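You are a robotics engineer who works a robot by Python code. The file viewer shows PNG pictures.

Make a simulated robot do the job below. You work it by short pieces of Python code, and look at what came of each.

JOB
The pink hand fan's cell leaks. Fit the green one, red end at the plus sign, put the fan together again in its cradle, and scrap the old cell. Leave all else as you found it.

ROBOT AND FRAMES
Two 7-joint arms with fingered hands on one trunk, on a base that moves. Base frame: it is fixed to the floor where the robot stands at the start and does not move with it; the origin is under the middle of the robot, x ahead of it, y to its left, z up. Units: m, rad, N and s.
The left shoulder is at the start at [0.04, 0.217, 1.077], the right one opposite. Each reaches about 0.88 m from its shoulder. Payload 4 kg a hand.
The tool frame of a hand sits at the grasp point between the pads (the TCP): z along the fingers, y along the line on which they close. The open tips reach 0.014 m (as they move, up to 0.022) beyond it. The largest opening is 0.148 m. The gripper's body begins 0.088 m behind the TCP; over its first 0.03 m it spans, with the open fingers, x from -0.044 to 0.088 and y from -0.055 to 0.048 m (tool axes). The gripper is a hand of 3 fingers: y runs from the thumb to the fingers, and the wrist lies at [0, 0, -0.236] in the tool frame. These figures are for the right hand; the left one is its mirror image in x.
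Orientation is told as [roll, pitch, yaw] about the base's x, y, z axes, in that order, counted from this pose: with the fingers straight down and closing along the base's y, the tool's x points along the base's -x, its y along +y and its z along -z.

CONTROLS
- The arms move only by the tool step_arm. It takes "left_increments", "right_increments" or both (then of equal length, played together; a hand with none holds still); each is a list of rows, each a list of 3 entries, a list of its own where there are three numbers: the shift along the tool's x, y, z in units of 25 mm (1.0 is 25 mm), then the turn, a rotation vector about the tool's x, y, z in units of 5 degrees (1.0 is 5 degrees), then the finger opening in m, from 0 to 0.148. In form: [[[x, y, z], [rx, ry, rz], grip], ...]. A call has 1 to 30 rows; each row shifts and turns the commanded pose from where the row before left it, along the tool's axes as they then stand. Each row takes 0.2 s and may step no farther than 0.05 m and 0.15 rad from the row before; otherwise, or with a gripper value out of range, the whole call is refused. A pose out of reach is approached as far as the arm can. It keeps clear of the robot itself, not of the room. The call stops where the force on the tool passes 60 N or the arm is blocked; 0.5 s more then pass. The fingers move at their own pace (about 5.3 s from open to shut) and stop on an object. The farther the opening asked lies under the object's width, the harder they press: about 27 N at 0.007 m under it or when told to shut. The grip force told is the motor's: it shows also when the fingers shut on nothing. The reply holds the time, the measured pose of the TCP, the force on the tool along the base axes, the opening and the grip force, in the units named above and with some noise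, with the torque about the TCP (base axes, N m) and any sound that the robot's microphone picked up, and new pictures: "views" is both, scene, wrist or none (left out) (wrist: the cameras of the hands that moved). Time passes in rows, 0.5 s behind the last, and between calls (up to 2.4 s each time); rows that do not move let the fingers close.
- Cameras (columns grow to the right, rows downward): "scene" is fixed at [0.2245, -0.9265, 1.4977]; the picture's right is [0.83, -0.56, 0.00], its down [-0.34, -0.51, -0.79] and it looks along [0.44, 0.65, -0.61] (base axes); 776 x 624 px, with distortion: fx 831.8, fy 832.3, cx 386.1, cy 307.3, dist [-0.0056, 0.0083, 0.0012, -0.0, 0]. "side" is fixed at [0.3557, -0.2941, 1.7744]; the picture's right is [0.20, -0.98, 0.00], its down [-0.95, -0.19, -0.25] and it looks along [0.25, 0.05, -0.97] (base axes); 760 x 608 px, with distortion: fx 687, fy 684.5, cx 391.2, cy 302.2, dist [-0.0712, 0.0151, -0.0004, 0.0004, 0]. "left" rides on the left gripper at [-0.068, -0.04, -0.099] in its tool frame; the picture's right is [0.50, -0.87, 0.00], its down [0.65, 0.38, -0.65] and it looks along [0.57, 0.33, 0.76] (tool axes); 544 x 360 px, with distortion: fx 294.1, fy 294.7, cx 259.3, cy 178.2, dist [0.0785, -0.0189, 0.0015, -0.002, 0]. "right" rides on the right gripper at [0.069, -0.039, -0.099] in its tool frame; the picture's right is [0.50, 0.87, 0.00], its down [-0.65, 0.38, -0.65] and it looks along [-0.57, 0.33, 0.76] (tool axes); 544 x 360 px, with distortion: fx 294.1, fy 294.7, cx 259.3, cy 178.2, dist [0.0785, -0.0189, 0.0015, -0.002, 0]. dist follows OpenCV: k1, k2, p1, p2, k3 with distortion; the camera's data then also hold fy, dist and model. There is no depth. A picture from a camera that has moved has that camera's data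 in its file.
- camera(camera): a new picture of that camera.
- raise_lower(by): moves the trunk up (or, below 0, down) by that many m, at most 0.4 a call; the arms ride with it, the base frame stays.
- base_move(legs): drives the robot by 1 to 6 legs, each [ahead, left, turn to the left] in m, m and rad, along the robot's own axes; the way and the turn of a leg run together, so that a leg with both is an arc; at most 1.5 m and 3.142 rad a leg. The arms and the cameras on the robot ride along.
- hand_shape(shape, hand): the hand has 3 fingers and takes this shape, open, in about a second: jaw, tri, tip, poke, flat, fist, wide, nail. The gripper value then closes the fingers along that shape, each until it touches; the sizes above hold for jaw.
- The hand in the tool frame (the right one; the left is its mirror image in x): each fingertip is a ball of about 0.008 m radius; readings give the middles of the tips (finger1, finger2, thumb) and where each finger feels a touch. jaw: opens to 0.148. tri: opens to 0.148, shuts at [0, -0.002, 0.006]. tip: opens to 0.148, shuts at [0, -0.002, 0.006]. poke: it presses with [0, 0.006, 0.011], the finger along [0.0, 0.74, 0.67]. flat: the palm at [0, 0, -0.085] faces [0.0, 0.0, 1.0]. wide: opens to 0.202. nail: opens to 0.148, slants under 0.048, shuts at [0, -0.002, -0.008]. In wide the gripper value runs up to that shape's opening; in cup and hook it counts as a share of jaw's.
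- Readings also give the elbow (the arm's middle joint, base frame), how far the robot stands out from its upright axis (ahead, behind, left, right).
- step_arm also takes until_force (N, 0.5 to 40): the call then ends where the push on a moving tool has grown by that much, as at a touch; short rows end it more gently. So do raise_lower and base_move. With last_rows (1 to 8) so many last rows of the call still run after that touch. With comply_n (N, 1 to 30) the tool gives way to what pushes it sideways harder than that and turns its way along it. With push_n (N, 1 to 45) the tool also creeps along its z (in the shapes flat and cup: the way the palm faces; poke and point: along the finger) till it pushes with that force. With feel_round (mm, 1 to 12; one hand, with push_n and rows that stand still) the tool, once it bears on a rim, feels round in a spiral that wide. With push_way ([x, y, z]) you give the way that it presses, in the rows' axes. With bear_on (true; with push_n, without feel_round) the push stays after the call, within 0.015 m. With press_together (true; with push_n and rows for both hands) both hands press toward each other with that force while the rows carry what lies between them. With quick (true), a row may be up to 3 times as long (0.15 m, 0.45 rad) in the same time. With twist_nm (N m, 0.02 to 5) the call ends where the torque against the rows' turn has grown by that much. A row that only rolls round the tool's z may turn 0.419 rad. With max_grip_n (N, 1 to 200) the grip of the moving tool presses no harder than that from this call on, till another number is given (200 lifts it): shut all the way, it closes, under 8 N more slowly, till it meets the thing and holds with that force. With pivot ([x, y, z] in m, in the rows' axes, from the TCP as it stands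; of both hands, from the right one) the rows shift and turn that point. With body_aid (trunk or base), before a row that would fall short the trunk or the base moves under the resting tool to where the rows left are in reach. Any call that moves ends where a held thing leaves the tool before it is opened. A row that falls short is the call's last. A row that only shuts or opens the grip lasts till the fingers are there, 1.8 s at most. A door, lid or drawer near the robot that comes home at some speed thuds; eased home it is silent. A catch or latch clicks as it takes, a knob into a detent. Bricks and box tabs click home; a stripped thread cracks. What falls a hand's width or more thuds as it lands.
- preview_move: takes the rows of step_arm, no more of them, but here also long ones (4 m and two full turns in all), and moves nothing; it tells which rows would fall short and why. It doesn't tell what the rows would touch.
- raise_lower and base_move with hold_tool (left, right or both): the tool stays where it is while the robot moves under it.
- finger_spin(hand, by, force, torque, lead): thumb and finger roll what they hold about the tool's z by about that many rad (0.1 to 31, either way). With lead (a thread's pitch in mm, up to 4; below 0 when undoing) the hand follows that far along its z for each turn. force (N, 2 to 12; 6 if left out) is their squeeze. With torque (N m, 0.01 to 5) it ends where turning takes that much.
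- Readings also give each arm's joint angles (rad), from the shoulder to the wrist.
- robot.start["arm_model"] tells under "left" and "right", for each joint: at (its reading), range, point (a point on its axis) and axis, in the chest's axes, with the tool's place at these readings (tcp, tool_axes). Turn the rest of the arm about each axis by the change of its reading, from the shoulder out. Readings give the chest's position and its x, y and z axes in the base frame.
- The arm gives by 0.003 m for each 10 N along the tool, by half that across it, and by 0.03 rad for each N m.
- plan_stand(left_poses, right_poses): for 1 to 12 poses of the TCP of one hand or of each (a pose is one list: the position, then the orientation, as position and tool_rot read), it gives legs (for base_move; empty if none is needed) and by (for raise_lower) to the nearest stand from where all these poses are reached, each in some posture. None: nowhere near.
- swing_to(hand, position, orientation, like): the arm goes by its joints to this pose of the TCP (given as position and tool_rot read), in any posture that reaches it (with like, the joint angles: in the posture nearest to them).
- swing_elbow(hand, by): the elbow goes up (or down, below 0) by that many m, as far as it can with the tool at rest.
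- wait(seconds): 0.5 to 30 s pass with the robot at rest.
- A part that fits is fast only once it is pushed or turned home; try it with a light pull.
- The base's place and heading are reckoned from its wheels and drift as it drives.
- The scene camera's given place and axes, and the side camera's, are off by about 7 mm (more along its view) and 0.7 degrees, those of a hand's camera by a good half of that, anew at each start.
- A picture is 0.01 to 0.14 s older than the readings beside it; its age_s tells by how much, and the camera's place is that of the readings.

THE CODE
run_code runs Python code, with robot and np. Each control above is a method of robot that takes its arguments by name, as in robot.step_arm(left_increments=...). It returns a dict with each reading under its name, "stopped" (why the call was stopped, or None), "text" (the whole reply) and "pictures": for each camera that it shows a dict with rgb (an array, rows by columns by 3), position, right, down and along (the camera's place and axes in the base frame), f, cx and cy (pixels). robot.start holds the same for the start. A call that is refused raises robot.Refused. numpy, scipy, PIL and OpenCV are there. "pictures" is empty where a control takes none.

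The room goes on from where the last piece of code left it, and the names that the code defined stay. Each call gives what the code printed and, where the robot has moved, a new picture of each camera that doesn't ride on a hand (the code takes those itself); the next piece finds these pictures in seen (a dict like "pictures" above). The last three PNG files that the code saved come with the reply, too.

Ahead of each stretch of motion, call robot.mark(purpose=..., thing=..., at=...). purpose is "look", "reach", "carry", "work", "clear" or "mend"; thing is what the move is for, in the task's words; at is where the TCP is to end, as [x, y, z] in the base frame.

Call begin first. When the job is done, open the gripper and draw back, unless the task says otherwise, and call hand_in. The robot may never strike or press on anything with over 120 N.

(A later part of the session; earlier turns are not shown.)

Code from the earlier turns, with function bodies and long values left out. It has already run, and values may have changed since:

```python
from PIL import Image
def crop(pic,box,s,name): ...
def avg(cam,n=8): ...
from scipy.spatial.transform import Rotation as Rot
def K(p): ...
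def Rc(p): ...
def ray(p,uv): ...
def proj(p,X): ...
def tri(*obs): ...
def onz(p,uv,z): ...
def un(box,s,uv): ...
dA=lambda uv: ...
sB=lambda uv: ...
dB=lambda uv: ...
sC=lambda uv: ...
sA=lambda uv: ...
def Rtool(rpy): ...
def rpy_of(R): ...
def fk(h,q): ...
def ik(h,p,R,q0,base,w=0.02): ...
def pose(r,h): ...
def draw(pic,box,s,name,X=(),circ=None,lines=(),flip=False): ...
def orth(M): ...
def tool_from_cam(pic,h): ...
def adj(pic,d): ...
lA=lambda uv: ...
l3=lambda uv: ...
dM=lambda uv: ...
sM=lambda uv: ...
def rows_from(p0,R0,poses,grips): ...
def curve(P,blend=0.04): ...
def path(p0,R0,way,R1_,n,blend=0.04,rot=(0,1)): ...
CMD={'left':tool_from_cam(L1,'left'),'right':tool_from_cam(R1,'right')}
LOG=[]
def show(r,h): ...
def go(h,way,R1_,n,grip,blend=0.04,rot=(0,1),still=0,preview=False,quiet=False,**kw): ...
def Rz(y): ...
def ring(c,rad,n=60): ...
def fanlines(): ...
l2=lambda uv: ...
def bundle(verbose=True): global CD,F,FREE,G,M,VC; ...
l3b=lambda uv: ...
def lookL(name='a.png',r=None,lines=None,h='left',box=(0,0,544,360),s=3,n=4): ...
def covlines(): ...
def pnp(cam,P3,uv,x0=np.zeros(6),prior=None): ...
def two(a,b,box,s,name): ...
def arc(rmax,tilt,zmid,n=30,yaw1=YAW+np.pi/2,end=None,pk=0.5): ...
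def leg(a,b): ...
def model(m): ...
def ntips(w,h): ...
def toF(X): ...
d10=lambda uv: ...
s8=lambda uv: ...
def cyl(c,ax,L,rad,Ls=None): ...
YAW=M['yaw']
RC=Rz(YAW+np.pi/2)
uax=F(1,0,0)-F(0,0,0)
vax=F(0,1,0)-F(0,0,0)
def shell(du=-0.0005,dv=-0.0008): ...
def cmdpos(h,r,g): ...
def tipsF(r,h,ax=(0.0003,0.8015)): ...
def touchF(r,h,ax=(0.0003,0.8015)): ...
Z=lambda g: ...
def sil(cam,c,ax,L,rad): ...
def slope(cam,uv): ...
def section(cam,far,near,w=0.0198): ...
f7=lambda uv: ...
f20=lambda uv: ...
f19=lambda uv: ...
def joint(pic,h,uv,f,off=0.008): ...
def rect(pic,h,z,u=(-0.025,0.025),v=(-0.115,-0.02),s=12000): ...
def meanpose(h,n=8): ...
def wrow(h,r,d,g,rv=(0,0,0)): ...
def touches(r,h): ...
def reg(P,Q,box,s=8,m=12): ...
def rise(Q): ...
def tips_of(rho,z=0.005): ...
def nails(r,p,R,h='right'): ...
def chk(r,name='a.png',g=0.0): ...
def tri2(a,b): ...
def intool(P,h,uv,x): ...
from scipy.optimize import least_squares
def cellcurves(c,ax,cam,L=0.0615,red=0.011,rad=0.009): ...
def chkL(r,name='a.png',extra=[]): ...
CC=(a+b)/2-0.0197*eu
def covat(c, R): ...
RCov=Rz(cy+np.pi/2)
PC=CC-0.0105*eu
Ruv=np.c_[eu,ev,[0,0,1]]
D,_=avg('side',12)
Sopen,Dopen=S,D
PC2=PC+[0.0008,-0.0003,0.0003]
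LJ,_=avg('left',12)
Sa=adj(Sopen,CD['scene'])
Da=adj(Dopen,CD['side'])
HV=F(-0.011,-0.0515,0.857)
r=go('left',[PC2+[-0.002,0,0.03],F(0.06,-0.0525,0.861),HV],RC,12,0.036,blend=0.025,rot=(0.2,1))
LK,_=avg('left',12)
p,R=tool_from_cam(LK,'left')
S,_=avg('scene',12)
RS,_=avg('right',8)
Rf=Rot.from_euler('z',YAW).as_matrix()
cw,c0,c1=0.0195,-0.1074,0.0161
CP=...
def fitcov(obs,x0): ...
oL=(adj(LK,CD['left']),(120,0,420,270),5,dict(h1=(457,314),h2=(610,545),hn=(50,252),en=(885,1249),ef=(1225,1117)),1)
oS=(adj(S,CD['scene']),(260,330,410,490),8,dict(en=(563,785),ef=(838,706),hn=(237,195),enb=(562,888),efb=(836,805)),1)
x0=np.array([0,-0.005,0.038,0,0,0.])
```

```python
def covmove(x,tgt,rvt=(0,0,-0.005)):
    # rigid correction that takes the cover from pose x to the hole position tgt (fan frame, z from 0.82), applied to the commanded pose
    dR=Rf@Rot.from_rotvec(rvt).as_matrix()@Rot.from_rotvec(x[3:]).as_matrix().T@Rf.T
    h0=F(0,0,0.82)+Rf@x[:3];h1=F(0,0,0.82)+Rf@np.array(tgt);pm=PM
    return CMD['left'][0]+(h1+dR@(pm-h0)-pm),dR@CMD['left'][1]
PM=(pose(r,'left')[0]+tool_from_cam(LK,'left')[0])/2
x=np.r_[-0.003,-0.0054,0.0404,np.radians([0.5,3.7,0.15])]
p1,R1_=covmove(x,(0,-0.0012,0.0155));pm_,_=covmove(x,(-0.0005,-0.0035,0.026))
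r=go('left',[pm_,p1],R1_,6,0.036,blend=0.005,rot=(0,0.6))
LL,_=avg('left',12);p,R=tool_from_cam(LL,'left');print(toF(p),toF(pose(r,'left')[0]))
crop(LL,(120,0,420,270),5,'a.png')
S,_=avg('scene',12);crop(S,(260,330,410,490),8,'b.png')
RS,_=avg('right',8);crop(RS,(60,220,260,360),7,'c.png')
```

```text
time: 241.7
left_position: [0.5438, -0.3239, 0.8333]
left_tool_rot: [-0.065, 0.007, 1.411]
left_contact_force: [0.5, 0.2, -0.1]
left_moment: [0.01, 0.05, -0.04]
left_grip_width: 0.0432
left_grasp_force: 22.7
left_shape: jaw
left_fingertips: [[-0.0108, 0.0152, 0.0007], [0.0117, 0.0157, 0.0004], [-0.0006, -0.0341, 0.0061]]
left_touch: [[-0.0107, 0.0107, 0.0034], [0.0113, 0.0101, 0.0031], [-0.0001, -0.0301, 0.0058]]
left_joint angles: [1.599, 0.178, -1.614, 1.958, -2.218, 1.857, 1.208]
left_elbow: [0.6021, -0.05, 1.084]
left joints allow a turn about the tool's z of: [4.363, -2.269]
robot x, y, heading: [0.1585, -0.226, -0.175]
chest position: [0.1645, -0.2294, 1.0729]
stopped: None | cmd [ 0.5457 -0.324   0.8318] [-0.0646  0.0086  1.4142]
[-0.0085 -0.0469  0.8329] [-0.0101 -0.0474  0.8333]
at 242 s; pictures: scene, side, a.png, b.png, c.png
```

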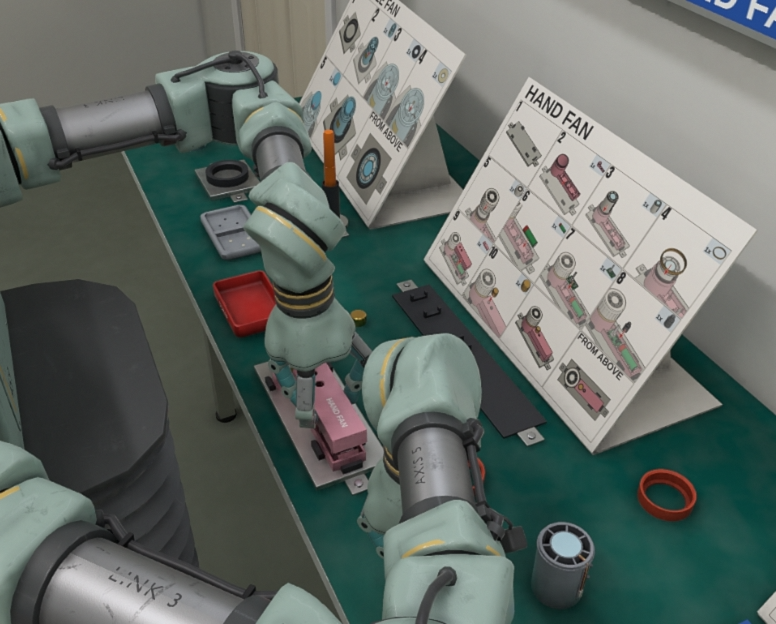

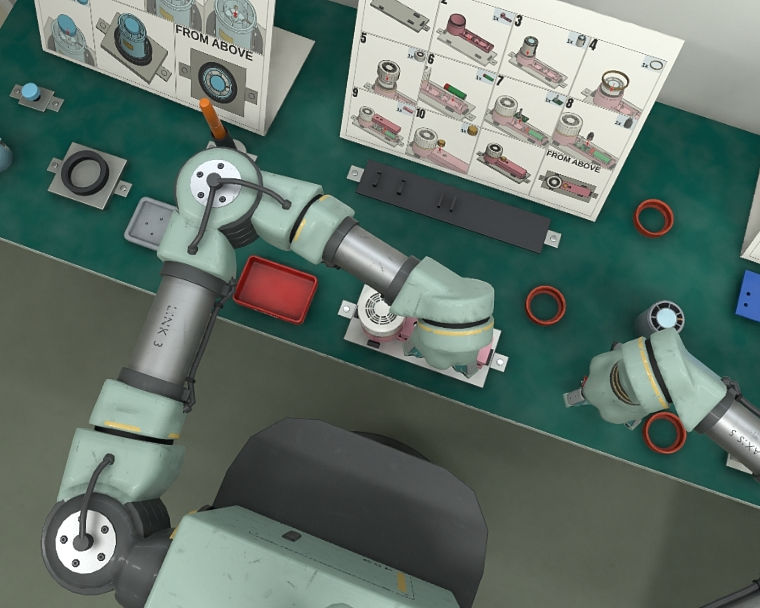

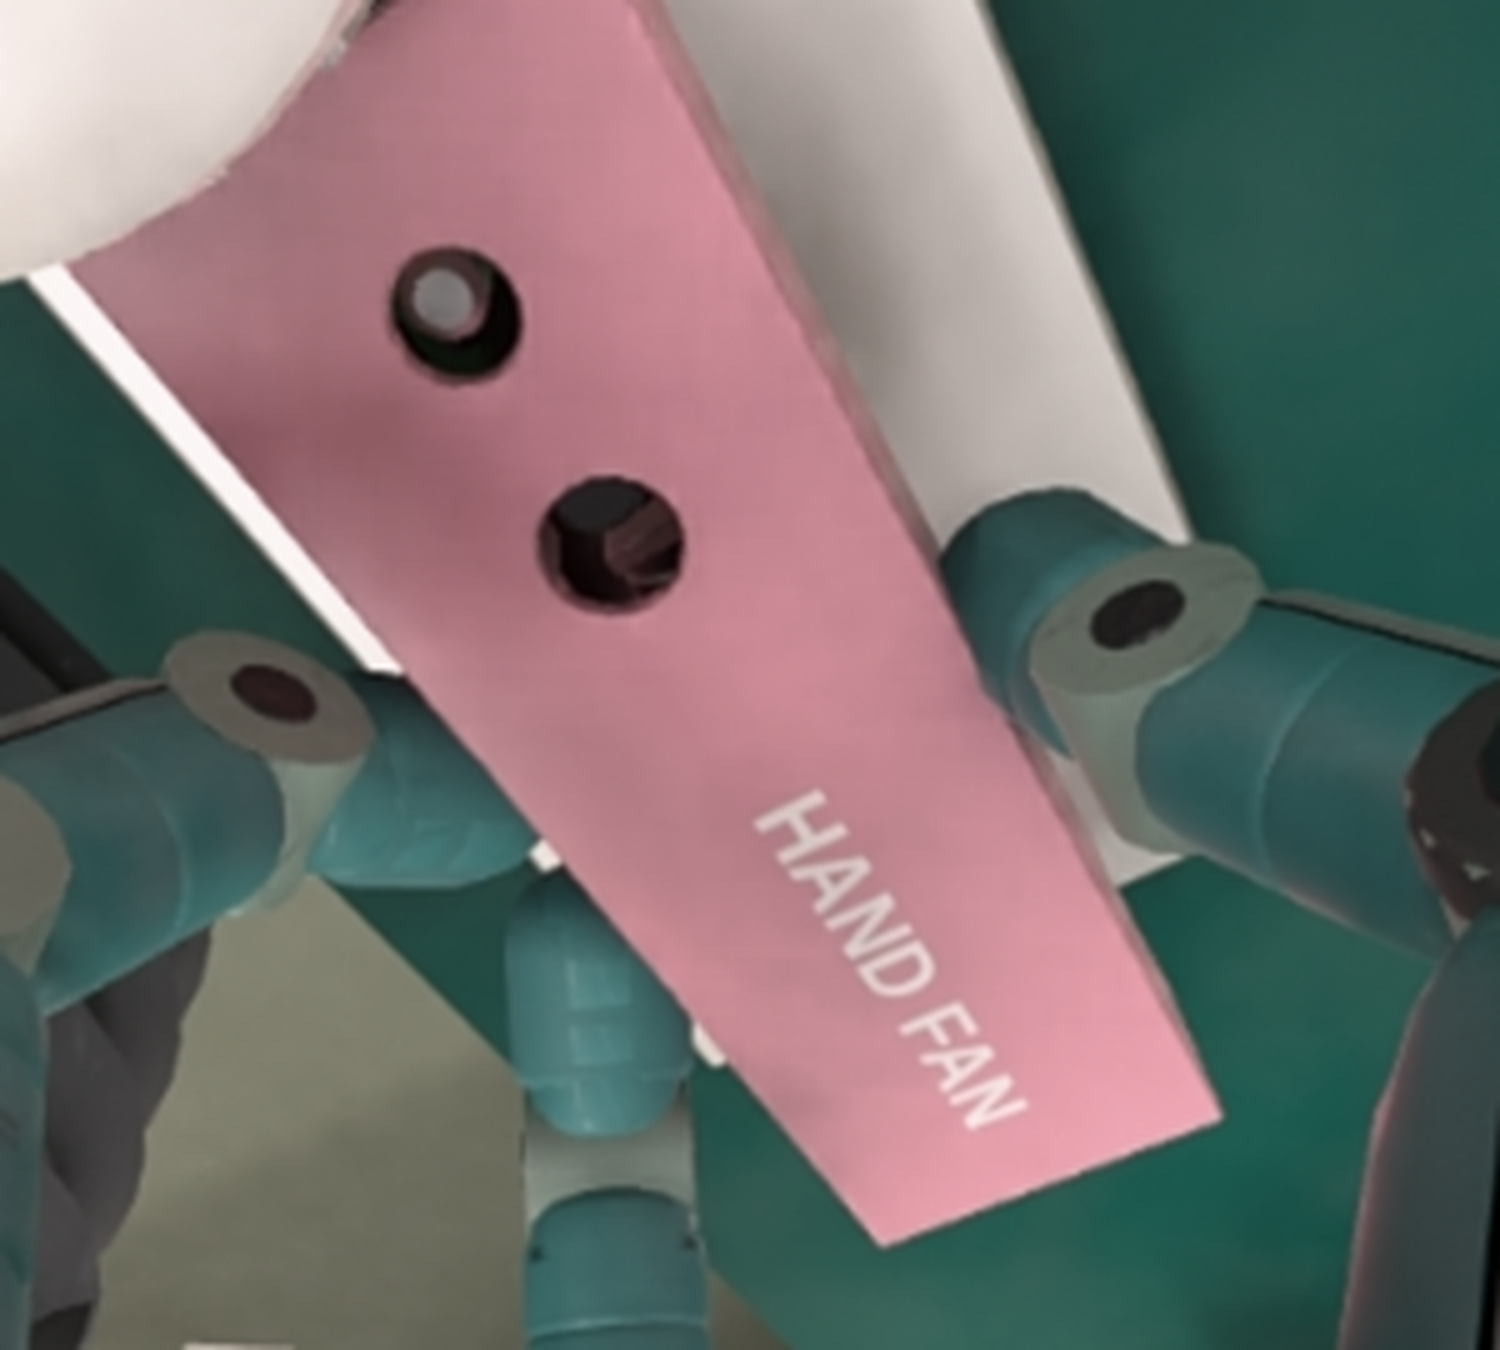

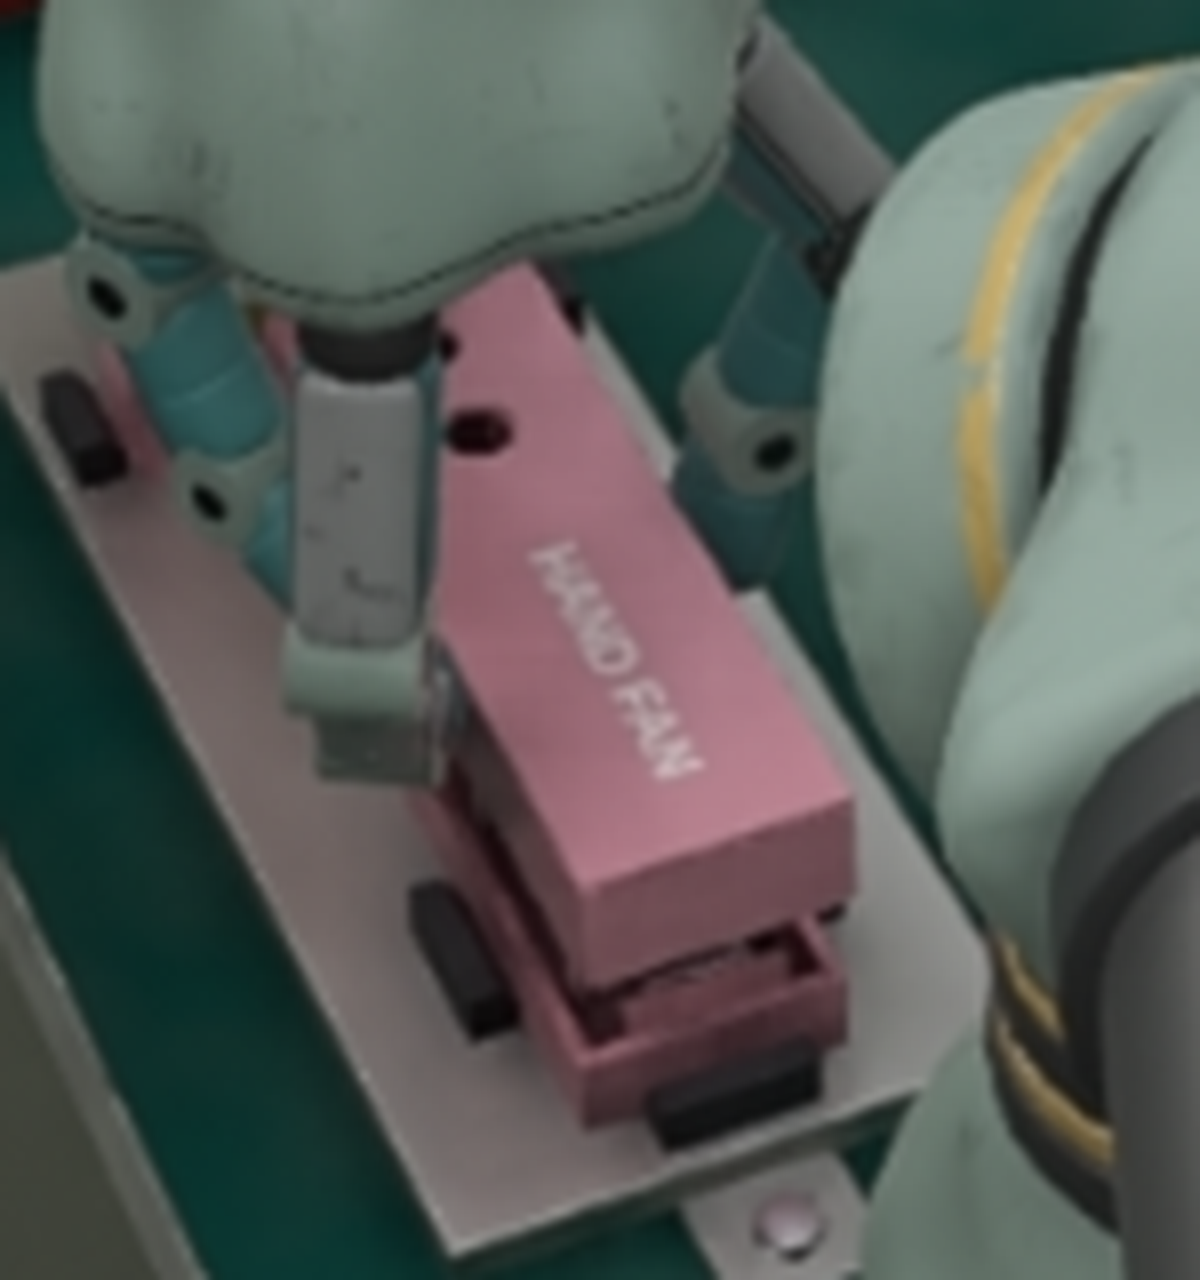

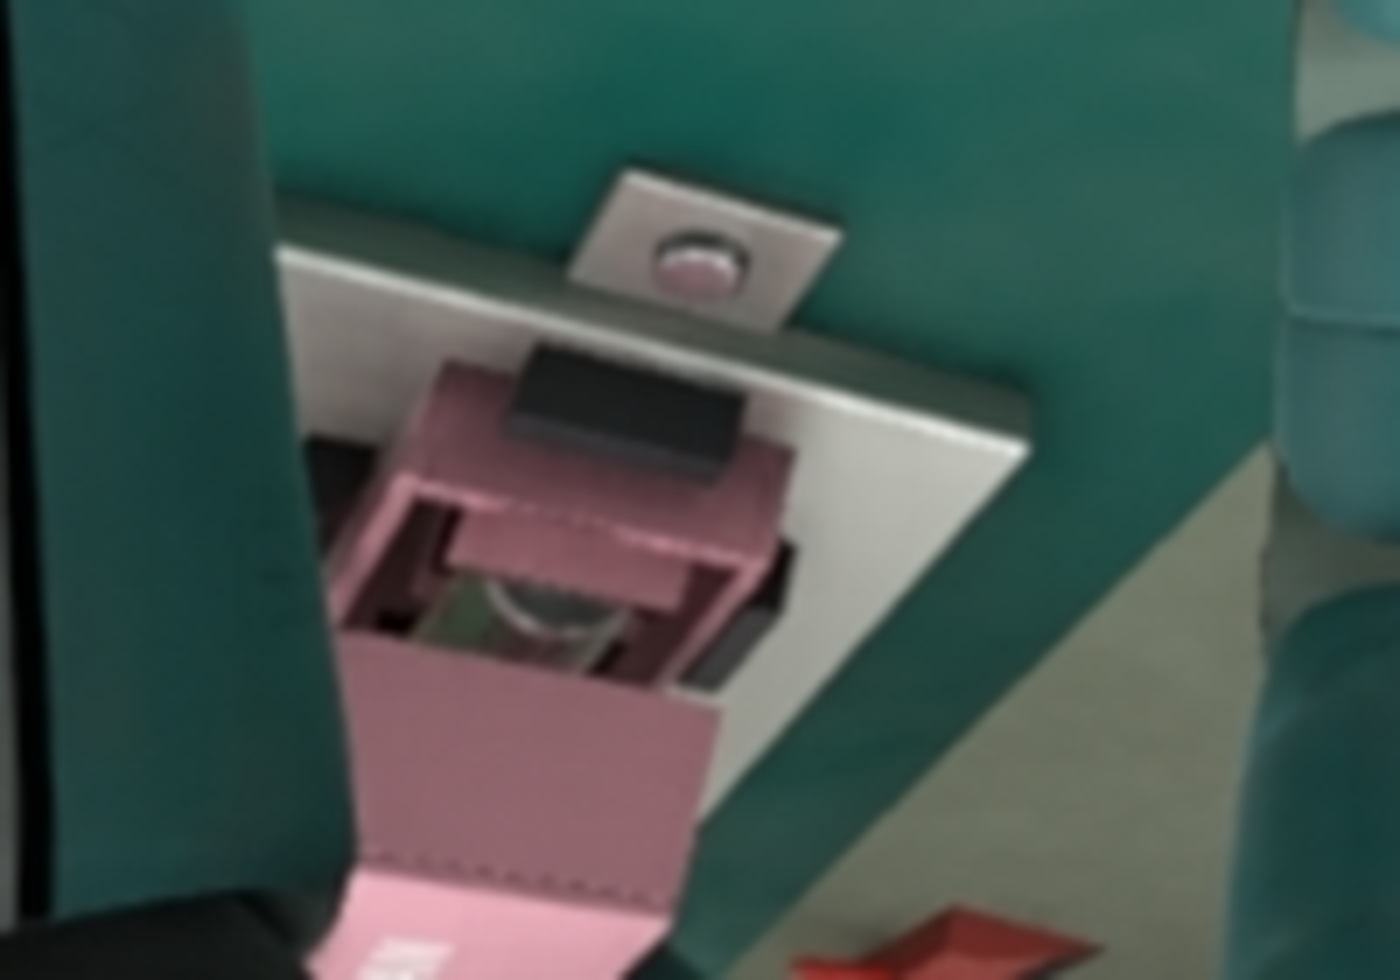

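```python
oL=(adj(LL,CD['left']),)+oL[1:]
oS=(adj(S,CD['scene']),(260,330,410,490),8,dict(en=(586,885),ef=(857,794),hf=(527,255),h2=(480,431),enb=(584,986),efb=(857,892)),1)
x0=np.array([0,-0.001,0.016,0,0,0.])
xl=fitcov([oL],x0);xs=fitcov([oS],x0);xb=fitcov([oL,oS],x0)
for z in(0.8294,0.831):print('shaft',np.round(1000*toF(onz(oL[0],un(oL[1],5,(444,299)),z))[:2],1),'button',np.round(1000*toF(onz(oL[0],un(oL[1],5,(596,487)),z-0.0058))[:2],1))
Ra=adj(RS,CD['right']);rb=(60,220,260,360)
for nm,a,b in [('shell near',(583,1063),(766,563)),('cover near bottom',(584,986),(722,709)),('cover near top',(586,885),(675,915))]:
    X,e=tri((oS[0],un(oS[1],8,a)),(Ra,un(rb,7,b)));print(nm,np.round(1000*toF(X),1),e)
```

```text
[ 1.2 -2.  15. ] [-0.34  0.42 -0.33] 0.44
[ 0.1 -6.9 19. ] [-2.15  0.19 -0.98] 0.52
[ 1.3 -1.9 15.1] [-0.52  0.67 -0.34] 1.23
shaft [-0.2 -2. ] button [ -0.2 -21.2]
shaft [ 0.2 -1.7] button [  0.2 -20.6]
shell near [ -20.5 -107.9  800. ] [np.float64(0.9), np.float64(0.9)]
cover near bottom [ -19.8 -108.   815.5] [np.float64(0.7), np.float64(0.7)]
cover near top [ -19.6 -108.8  835.1] [np.float64(1.4), np.float64(1.4)]
at 242 s; pictures: none, as the robot has not moved
```

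```python
t1=CMD['left'][0]-0.001*uax+0.0003*vax
r=go('left',[t1-[0,0,0.002],t1-[0,0,0.0165]],None,6,0.036,blend=0.0015,until_force=3.5)
def chkC(r):
    P,_=avg('left',8);p,R=tool_from_cam(P,'left');print('cam',toF(p),'read',toF(pose(r,'left')[0]))
    crop(P,(120,0,420,270),4,'a.png')
    RS,_=avg('right',8);S,_=avg('scene',8)
    Image.fromarray(np.hstack([np.array(Image.fromarray(RS['rgb']).crop((90,260,190,360)).resize((900,900),Image.LANCZOS))[::-1,::-1],np.array(Image.fromarray(S['rgb']).crop((270,365,390,485)).resize((900,900),Image.LANCZOS))])).save('b.png')
    return P
LM=chkC(r)
```

```text
time: 243.8
left_position: [0.5456, -0.3239, 0.8165]
left_tool_rot: [-0.065, 0.005, 1.415]
left_contact_force: [0.6, 0.4, 1.5]
left_moment: [0.02, -0.03, 0.05]
left_grip_width: 0.0437
left_grasp_force: 22.6
left_shape: jaw
left_fingertips: [[-0.0099, 0.0157, 0.0009], [0.01, 0.0169, 0.001], [-0.0006, -0.0341, 0.0061]]
left_touch: [[-0.0103, 0.0102, 0.0028], [0.0103, 0.0102, 0.0026], [-0.0004, -0.0294, 0.0059]]
left_joint angles: [1.571, 0.176, -1.635, 1.957, -2.243, 1.84, 1.22]
left_elbow: [0.6017, -0.0502, 1.0737]
left joints allow a turn about the tool's z of: [4.363, -2.269]
robot x, y, heading: [0.1585, -0.226, -0.175]
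chest position: [0.1644, -0.2292, 1.0729]
heard: snap
stopped in row 6 (left hand): the force on the tool changed by as much as was asked; the commanded pose now lies on the row's line, as far along as the tool got
stopped: stopped in row 6 (left hand): the force on the tool changed by as much as was asked; the commanded pose now lies on the row's line, as far along as the tool got | cmd [ 0.5456 -0.3239  0.8165] [-0.065  0.005  1.415]
cam [-0.0097 -0.0468  0.8164] read [-0.0083 -0.0471  0.8165]
at 244 s; pictures: scene, side, a.png, b.png
```

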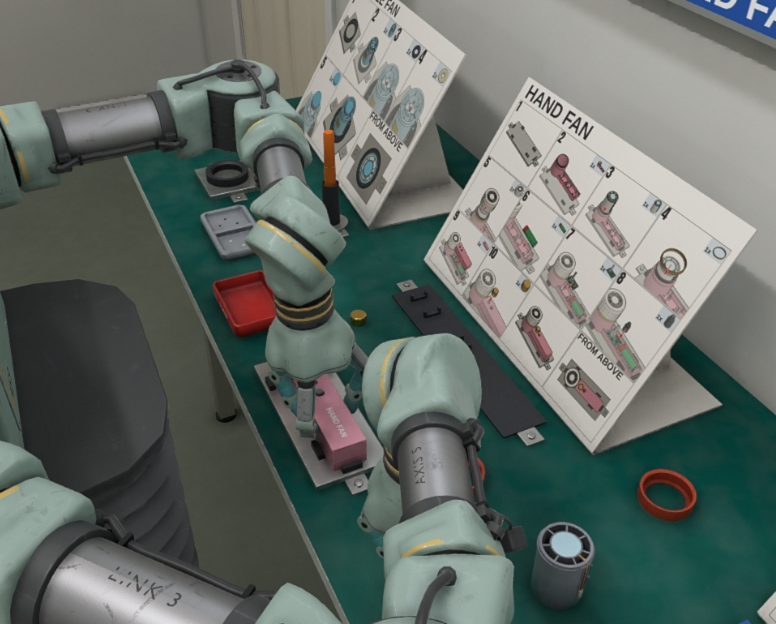

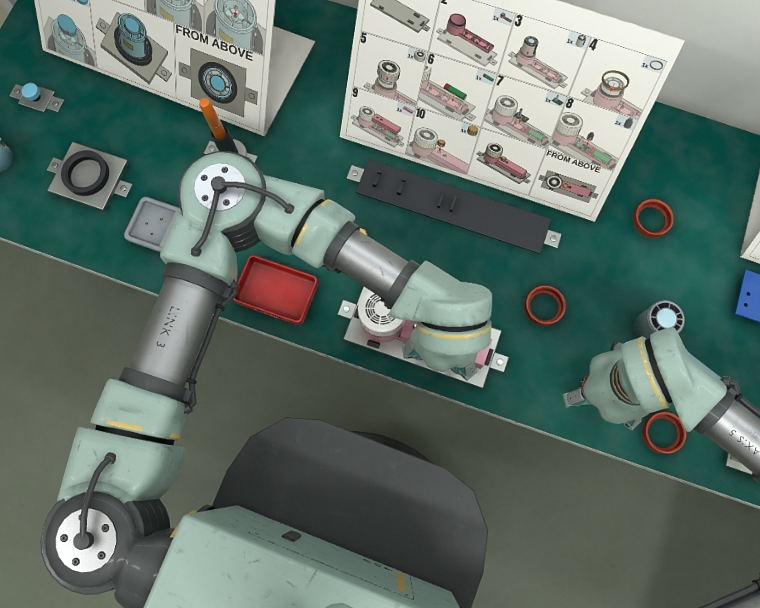

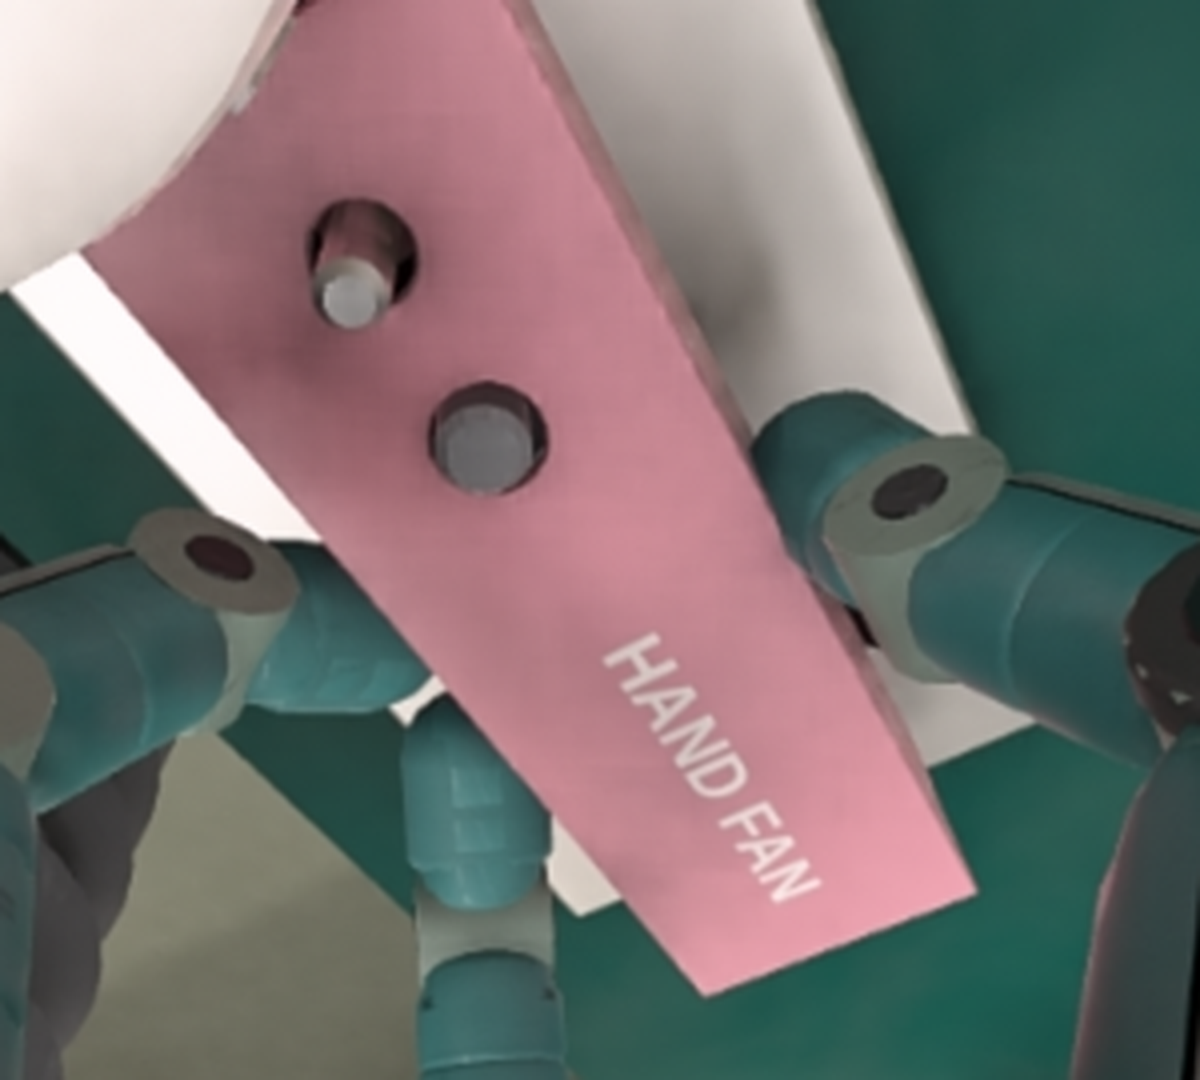

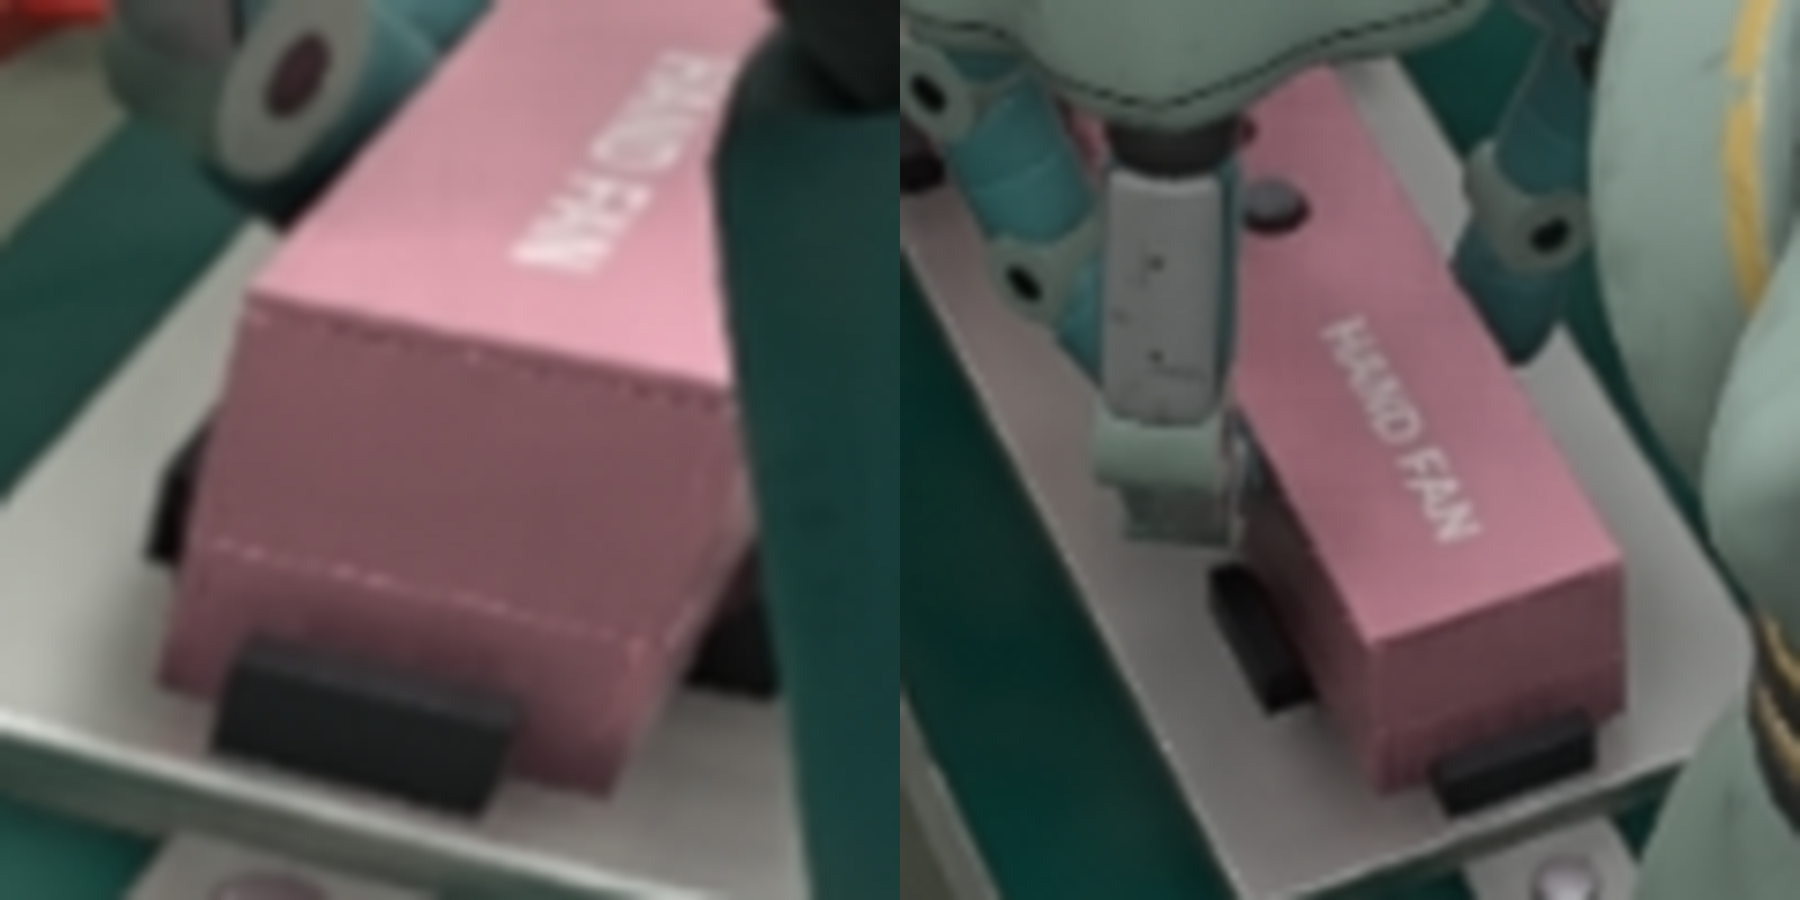

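```python
robot.mark(purpose='work',thing='fan cover',at=list(map(float,pose(r,'left')[0])))
r=robot.step_arm(left_increments=[wrow('left',r,(0,0,d),0.036) for d in(-0.003,-0.002,0,0.004,0.004)]+[Z(0.036)]*2);LOG.append(r);show(r,'left')
LN=chkC(r);print(toF(cmdpos('left',r,0.036)))
Sa=adj(Sopen,CD['scene']);Da=adj(Dopen,CD['side'])
Image.fromarray(np.hstack([np.array(Image.fromarray(Sopen['rgb']).crop((343,303,373,333)).resize((750,750),Image.BICUBIC)),np.array(Image.fromarray(Dopen['rgb']).crop((345,220,375,250)).resize((750,750),Image.BICUBIC))])).save('c.png')
```

```text
time: 245.3
left_position: [0.5458, -0.3242, 0.8189]
left_tool_rot: [-0.063, 0.007, 1.413]
left_contact_force: [-0.4, 0.1, -1.8]
left_mean force: [-0.21, 0.61, -1.31]
left_moment: [-0.02, 0.05, -0.01]
left_grip_width: 0.0434
left_grasp_force: 22.0
left_shape: jaw
left_fingertips: [[-0.0099, 0.0157, 0.0009], [0.01, 0.0169, 0.001], [-0.0006, -0.0341, 0.0061]]
left_touch: [[-0.0095, 0.0108, 0.0027], [0.0101, 0.0108, 0.0037], [-0.0006, -0.0291, 0.0061]]
left_joint angles: [1.574, 0.178, -1.632, 1.957, -2.239, 1.841, 1.216]
left_elbow: [0.6001, -0.0472, 1.0739]
left joints allow a turn about the tool's z of: [4.363, -2.269]
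robot x, y, heading: [0.1585, -0.226, -0.175]
chest position: [0.1646, -0.2292, 1.0729]
stopped: None | cmd [ 0.5456 -0.3239  0.8165] [-0.065  0.005  1.415]
cam [-0.0089 -0.0456  0.8196] read [-0.008  -0.0474  0.8189]
[-0.0086 -0.047   0.82  ]
at 245 s; pictures: scene, side, a.png, b.png, c.png
```

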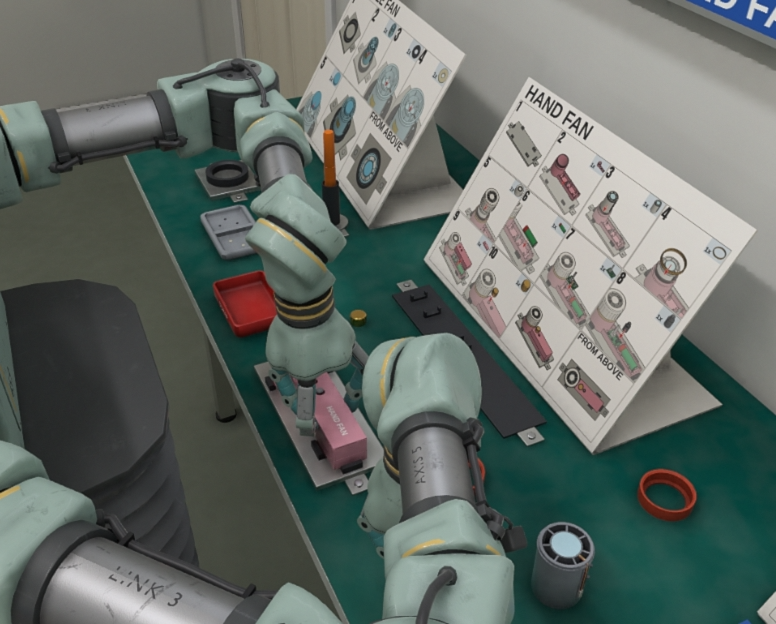

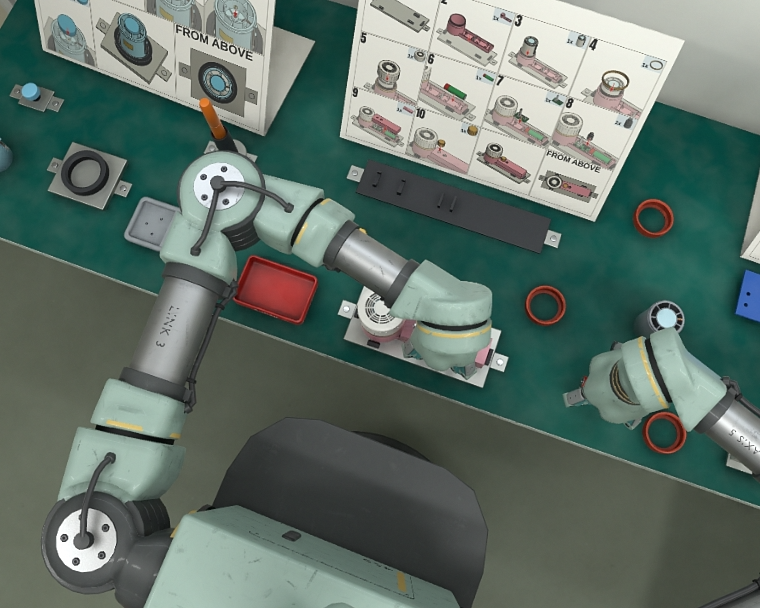

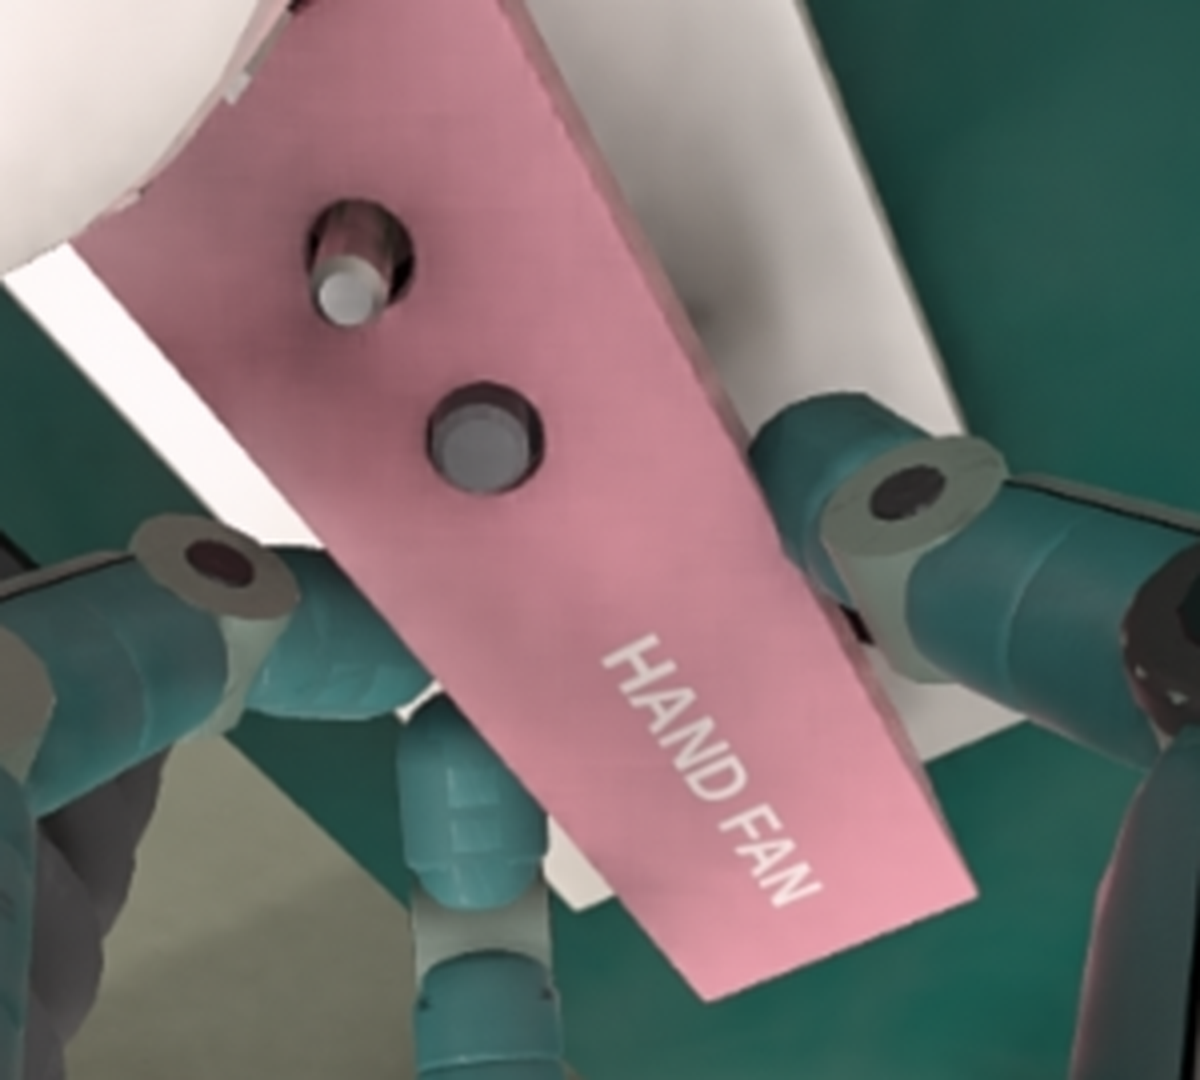

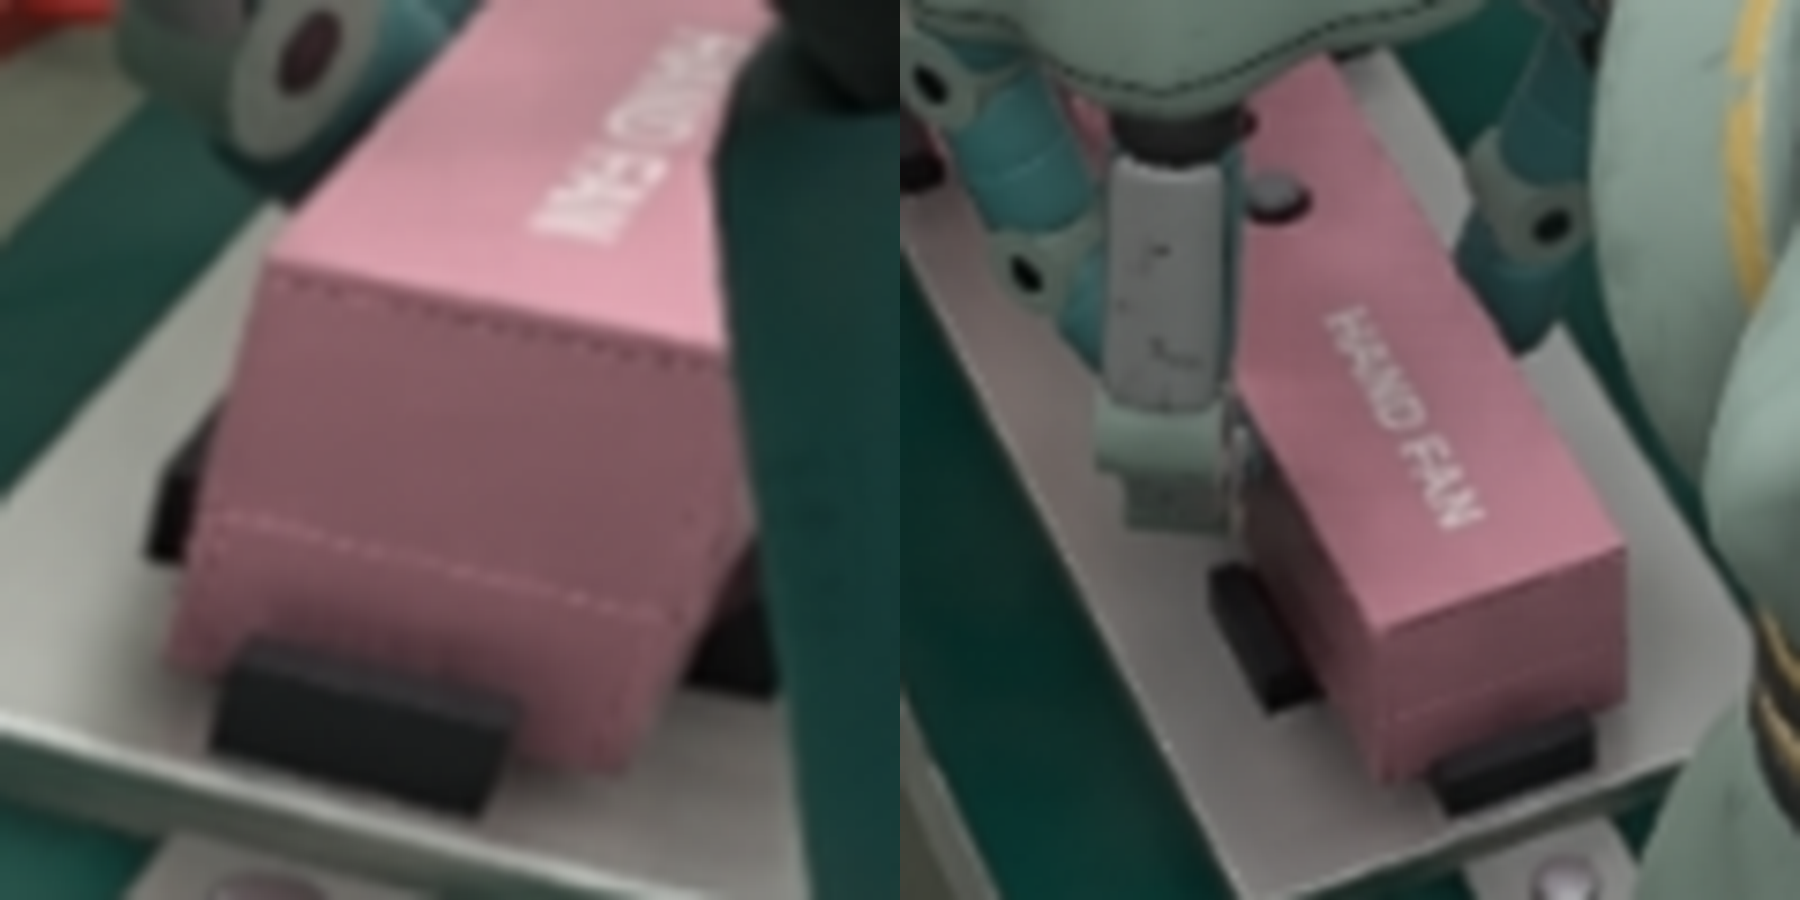

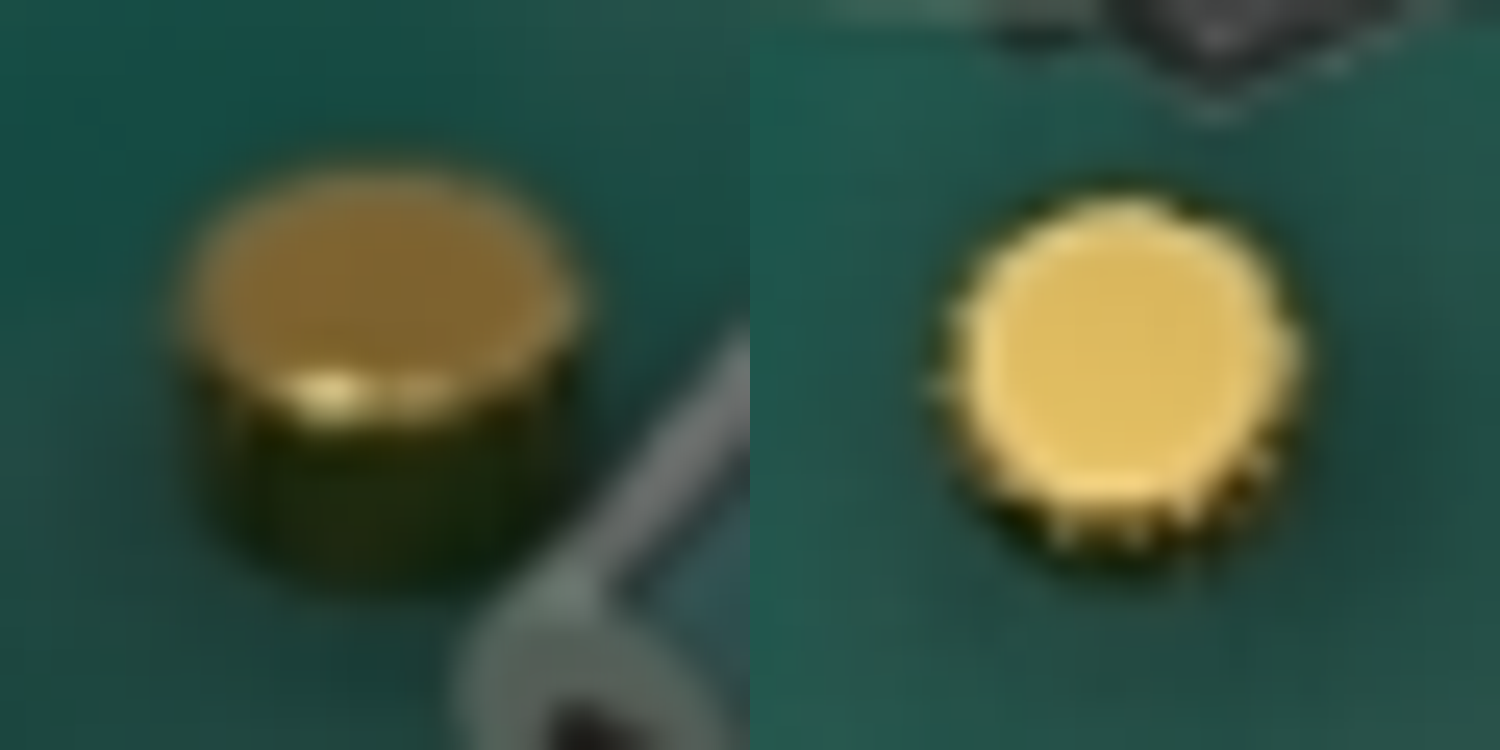

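```python
KT,e=tri((Sa,un((343,303,373,333),25,(378,290))),(Da,un((345,220,375,250),25,(1122-750,357))));print(KT,toF(KT),e)
RK_=Rz(YAW);PKn=np.r_[KT[:2],0.7955]
p0,R0_=F(-0.0085,-0.047,0.8198),Rtool([-0.0646,0.0086,1.4142])
p1=p0-[0,0,0.0035]
robot.mark(purpose='clear',thing='fan cover',at=list(map(float,p1)))
r=robot.step_arm(left_increments=rows_from(p0,R0_,[((p0+p1)/2,R0_),(p1,R0_),(p1,R0_)],[0.036,0.036,0.07]));LOG.append(r);show(r,'left')
CMD['left']=(p1,R0_)
if not r['stopped'] and r['left_grip_width']>0.064 and not touches(r,'left'):
    robot.mark(purpose='reach',thing='fan knob',at=list(map(float,PKn)))
    r=go('left',[F(-0.009,-0.05,0.858),F(0.10,-0.03,0.862),PKn+[0,0,0.055],PKn+[0,0,0.024]],RK_,22,[0.07]*4+[0.036]*18,blend=0.025,rot=(0.2,0.95));print(r['right_grip_width'],r['right_grasp_force'])
    LO=lookL('a.png',r,[ring(KT,0.0105),ring(KT-[0,0,0.014],0.0105)],box=(130,20,410,260),s=5)
    S,_=avg('scene',12);D,_=avg('side',12);crop(D,(390,300,500,380),12,'b.png');crop(S,(270,360,410,490),9,'c.png')
```

```text
[ 0.6913 -0.1702  0.7922] [0.113  0.1265 0.7922] [np.float64(0.1), np.float64(0.1)]
time: 247.2
left_position: [0.5464, -0.3222, 0.8168]
left_tool_rot: [-0.063, 0.008, 1.413]
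left_contact_force: [0.2, -0.2, 1.0]
left_moment: [0.0, 0.03, 0.0]
left_grip_width: 0.0697
left_grasp_force: 0.1
left_shape: jaw
left_fingertips: [[-0.0371, 0.0207, 0.0065], [0.037, 0.0221, 0.0058], [0.0003, -0.0434, 0.0059]]
left_joint angles: [1.571, 0.18, -1.635, 1.957, -2.244, 1.838, 1.218]
left_elbow: [0.6002, -0.0514, 1.0699]
left joints allow a turn about the tool's z of: [4.363, -2.269]
robot x, y, heading: [0.1585, -0.226, -0.175]
chest position: [0.1645, -0.2294, 1.0729]
stopped: None | cmd [ 0.5456 -0.3239  0.8165] [-0.065  0.005  1.415]
time: 252.0
left_position: [0.6897, -0.1687, 0.82]
left_tool_rot: [0.006, 0.003, -0.145]
left_contact_force: [0.1, -0.3, 0.7]
left_moment: [-0.02, -0.01, -0.02]
left_grip_width: 0.0359
left_grasp_force: 0.0
left_shape: jaw
left_fingertips: [[-0.0224, 0.0131, 0.0058], [0.0221, 0.0132, 0.0052], [-0.0008, -0.026, 0.0062]]
left_joint angles: [1.742, 0.541, -1.883, 1.7, -1.925, 1.592, -0.892]
left_elbow: [0.5832, 0.0844, 1.1188]
left joints allow a turn about the tool's z of: [2.094, -4.363]
robot x, y, heading: [0.1585, -0.226, -0.175]
chest position: [0.1641, -0.2279, 1.0733]
stopped: None | cmd [ 0.6913 -0.1702  0.8195] [-0.      0.     -0.1487]
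0.0113 13.9
tool by cam [ 0.6908 -0.1685  0.8195] [ 0.0038  0.0025 -0.1467]
at 252 s; pictures: scene, side, a.png, b.png, c.png
```

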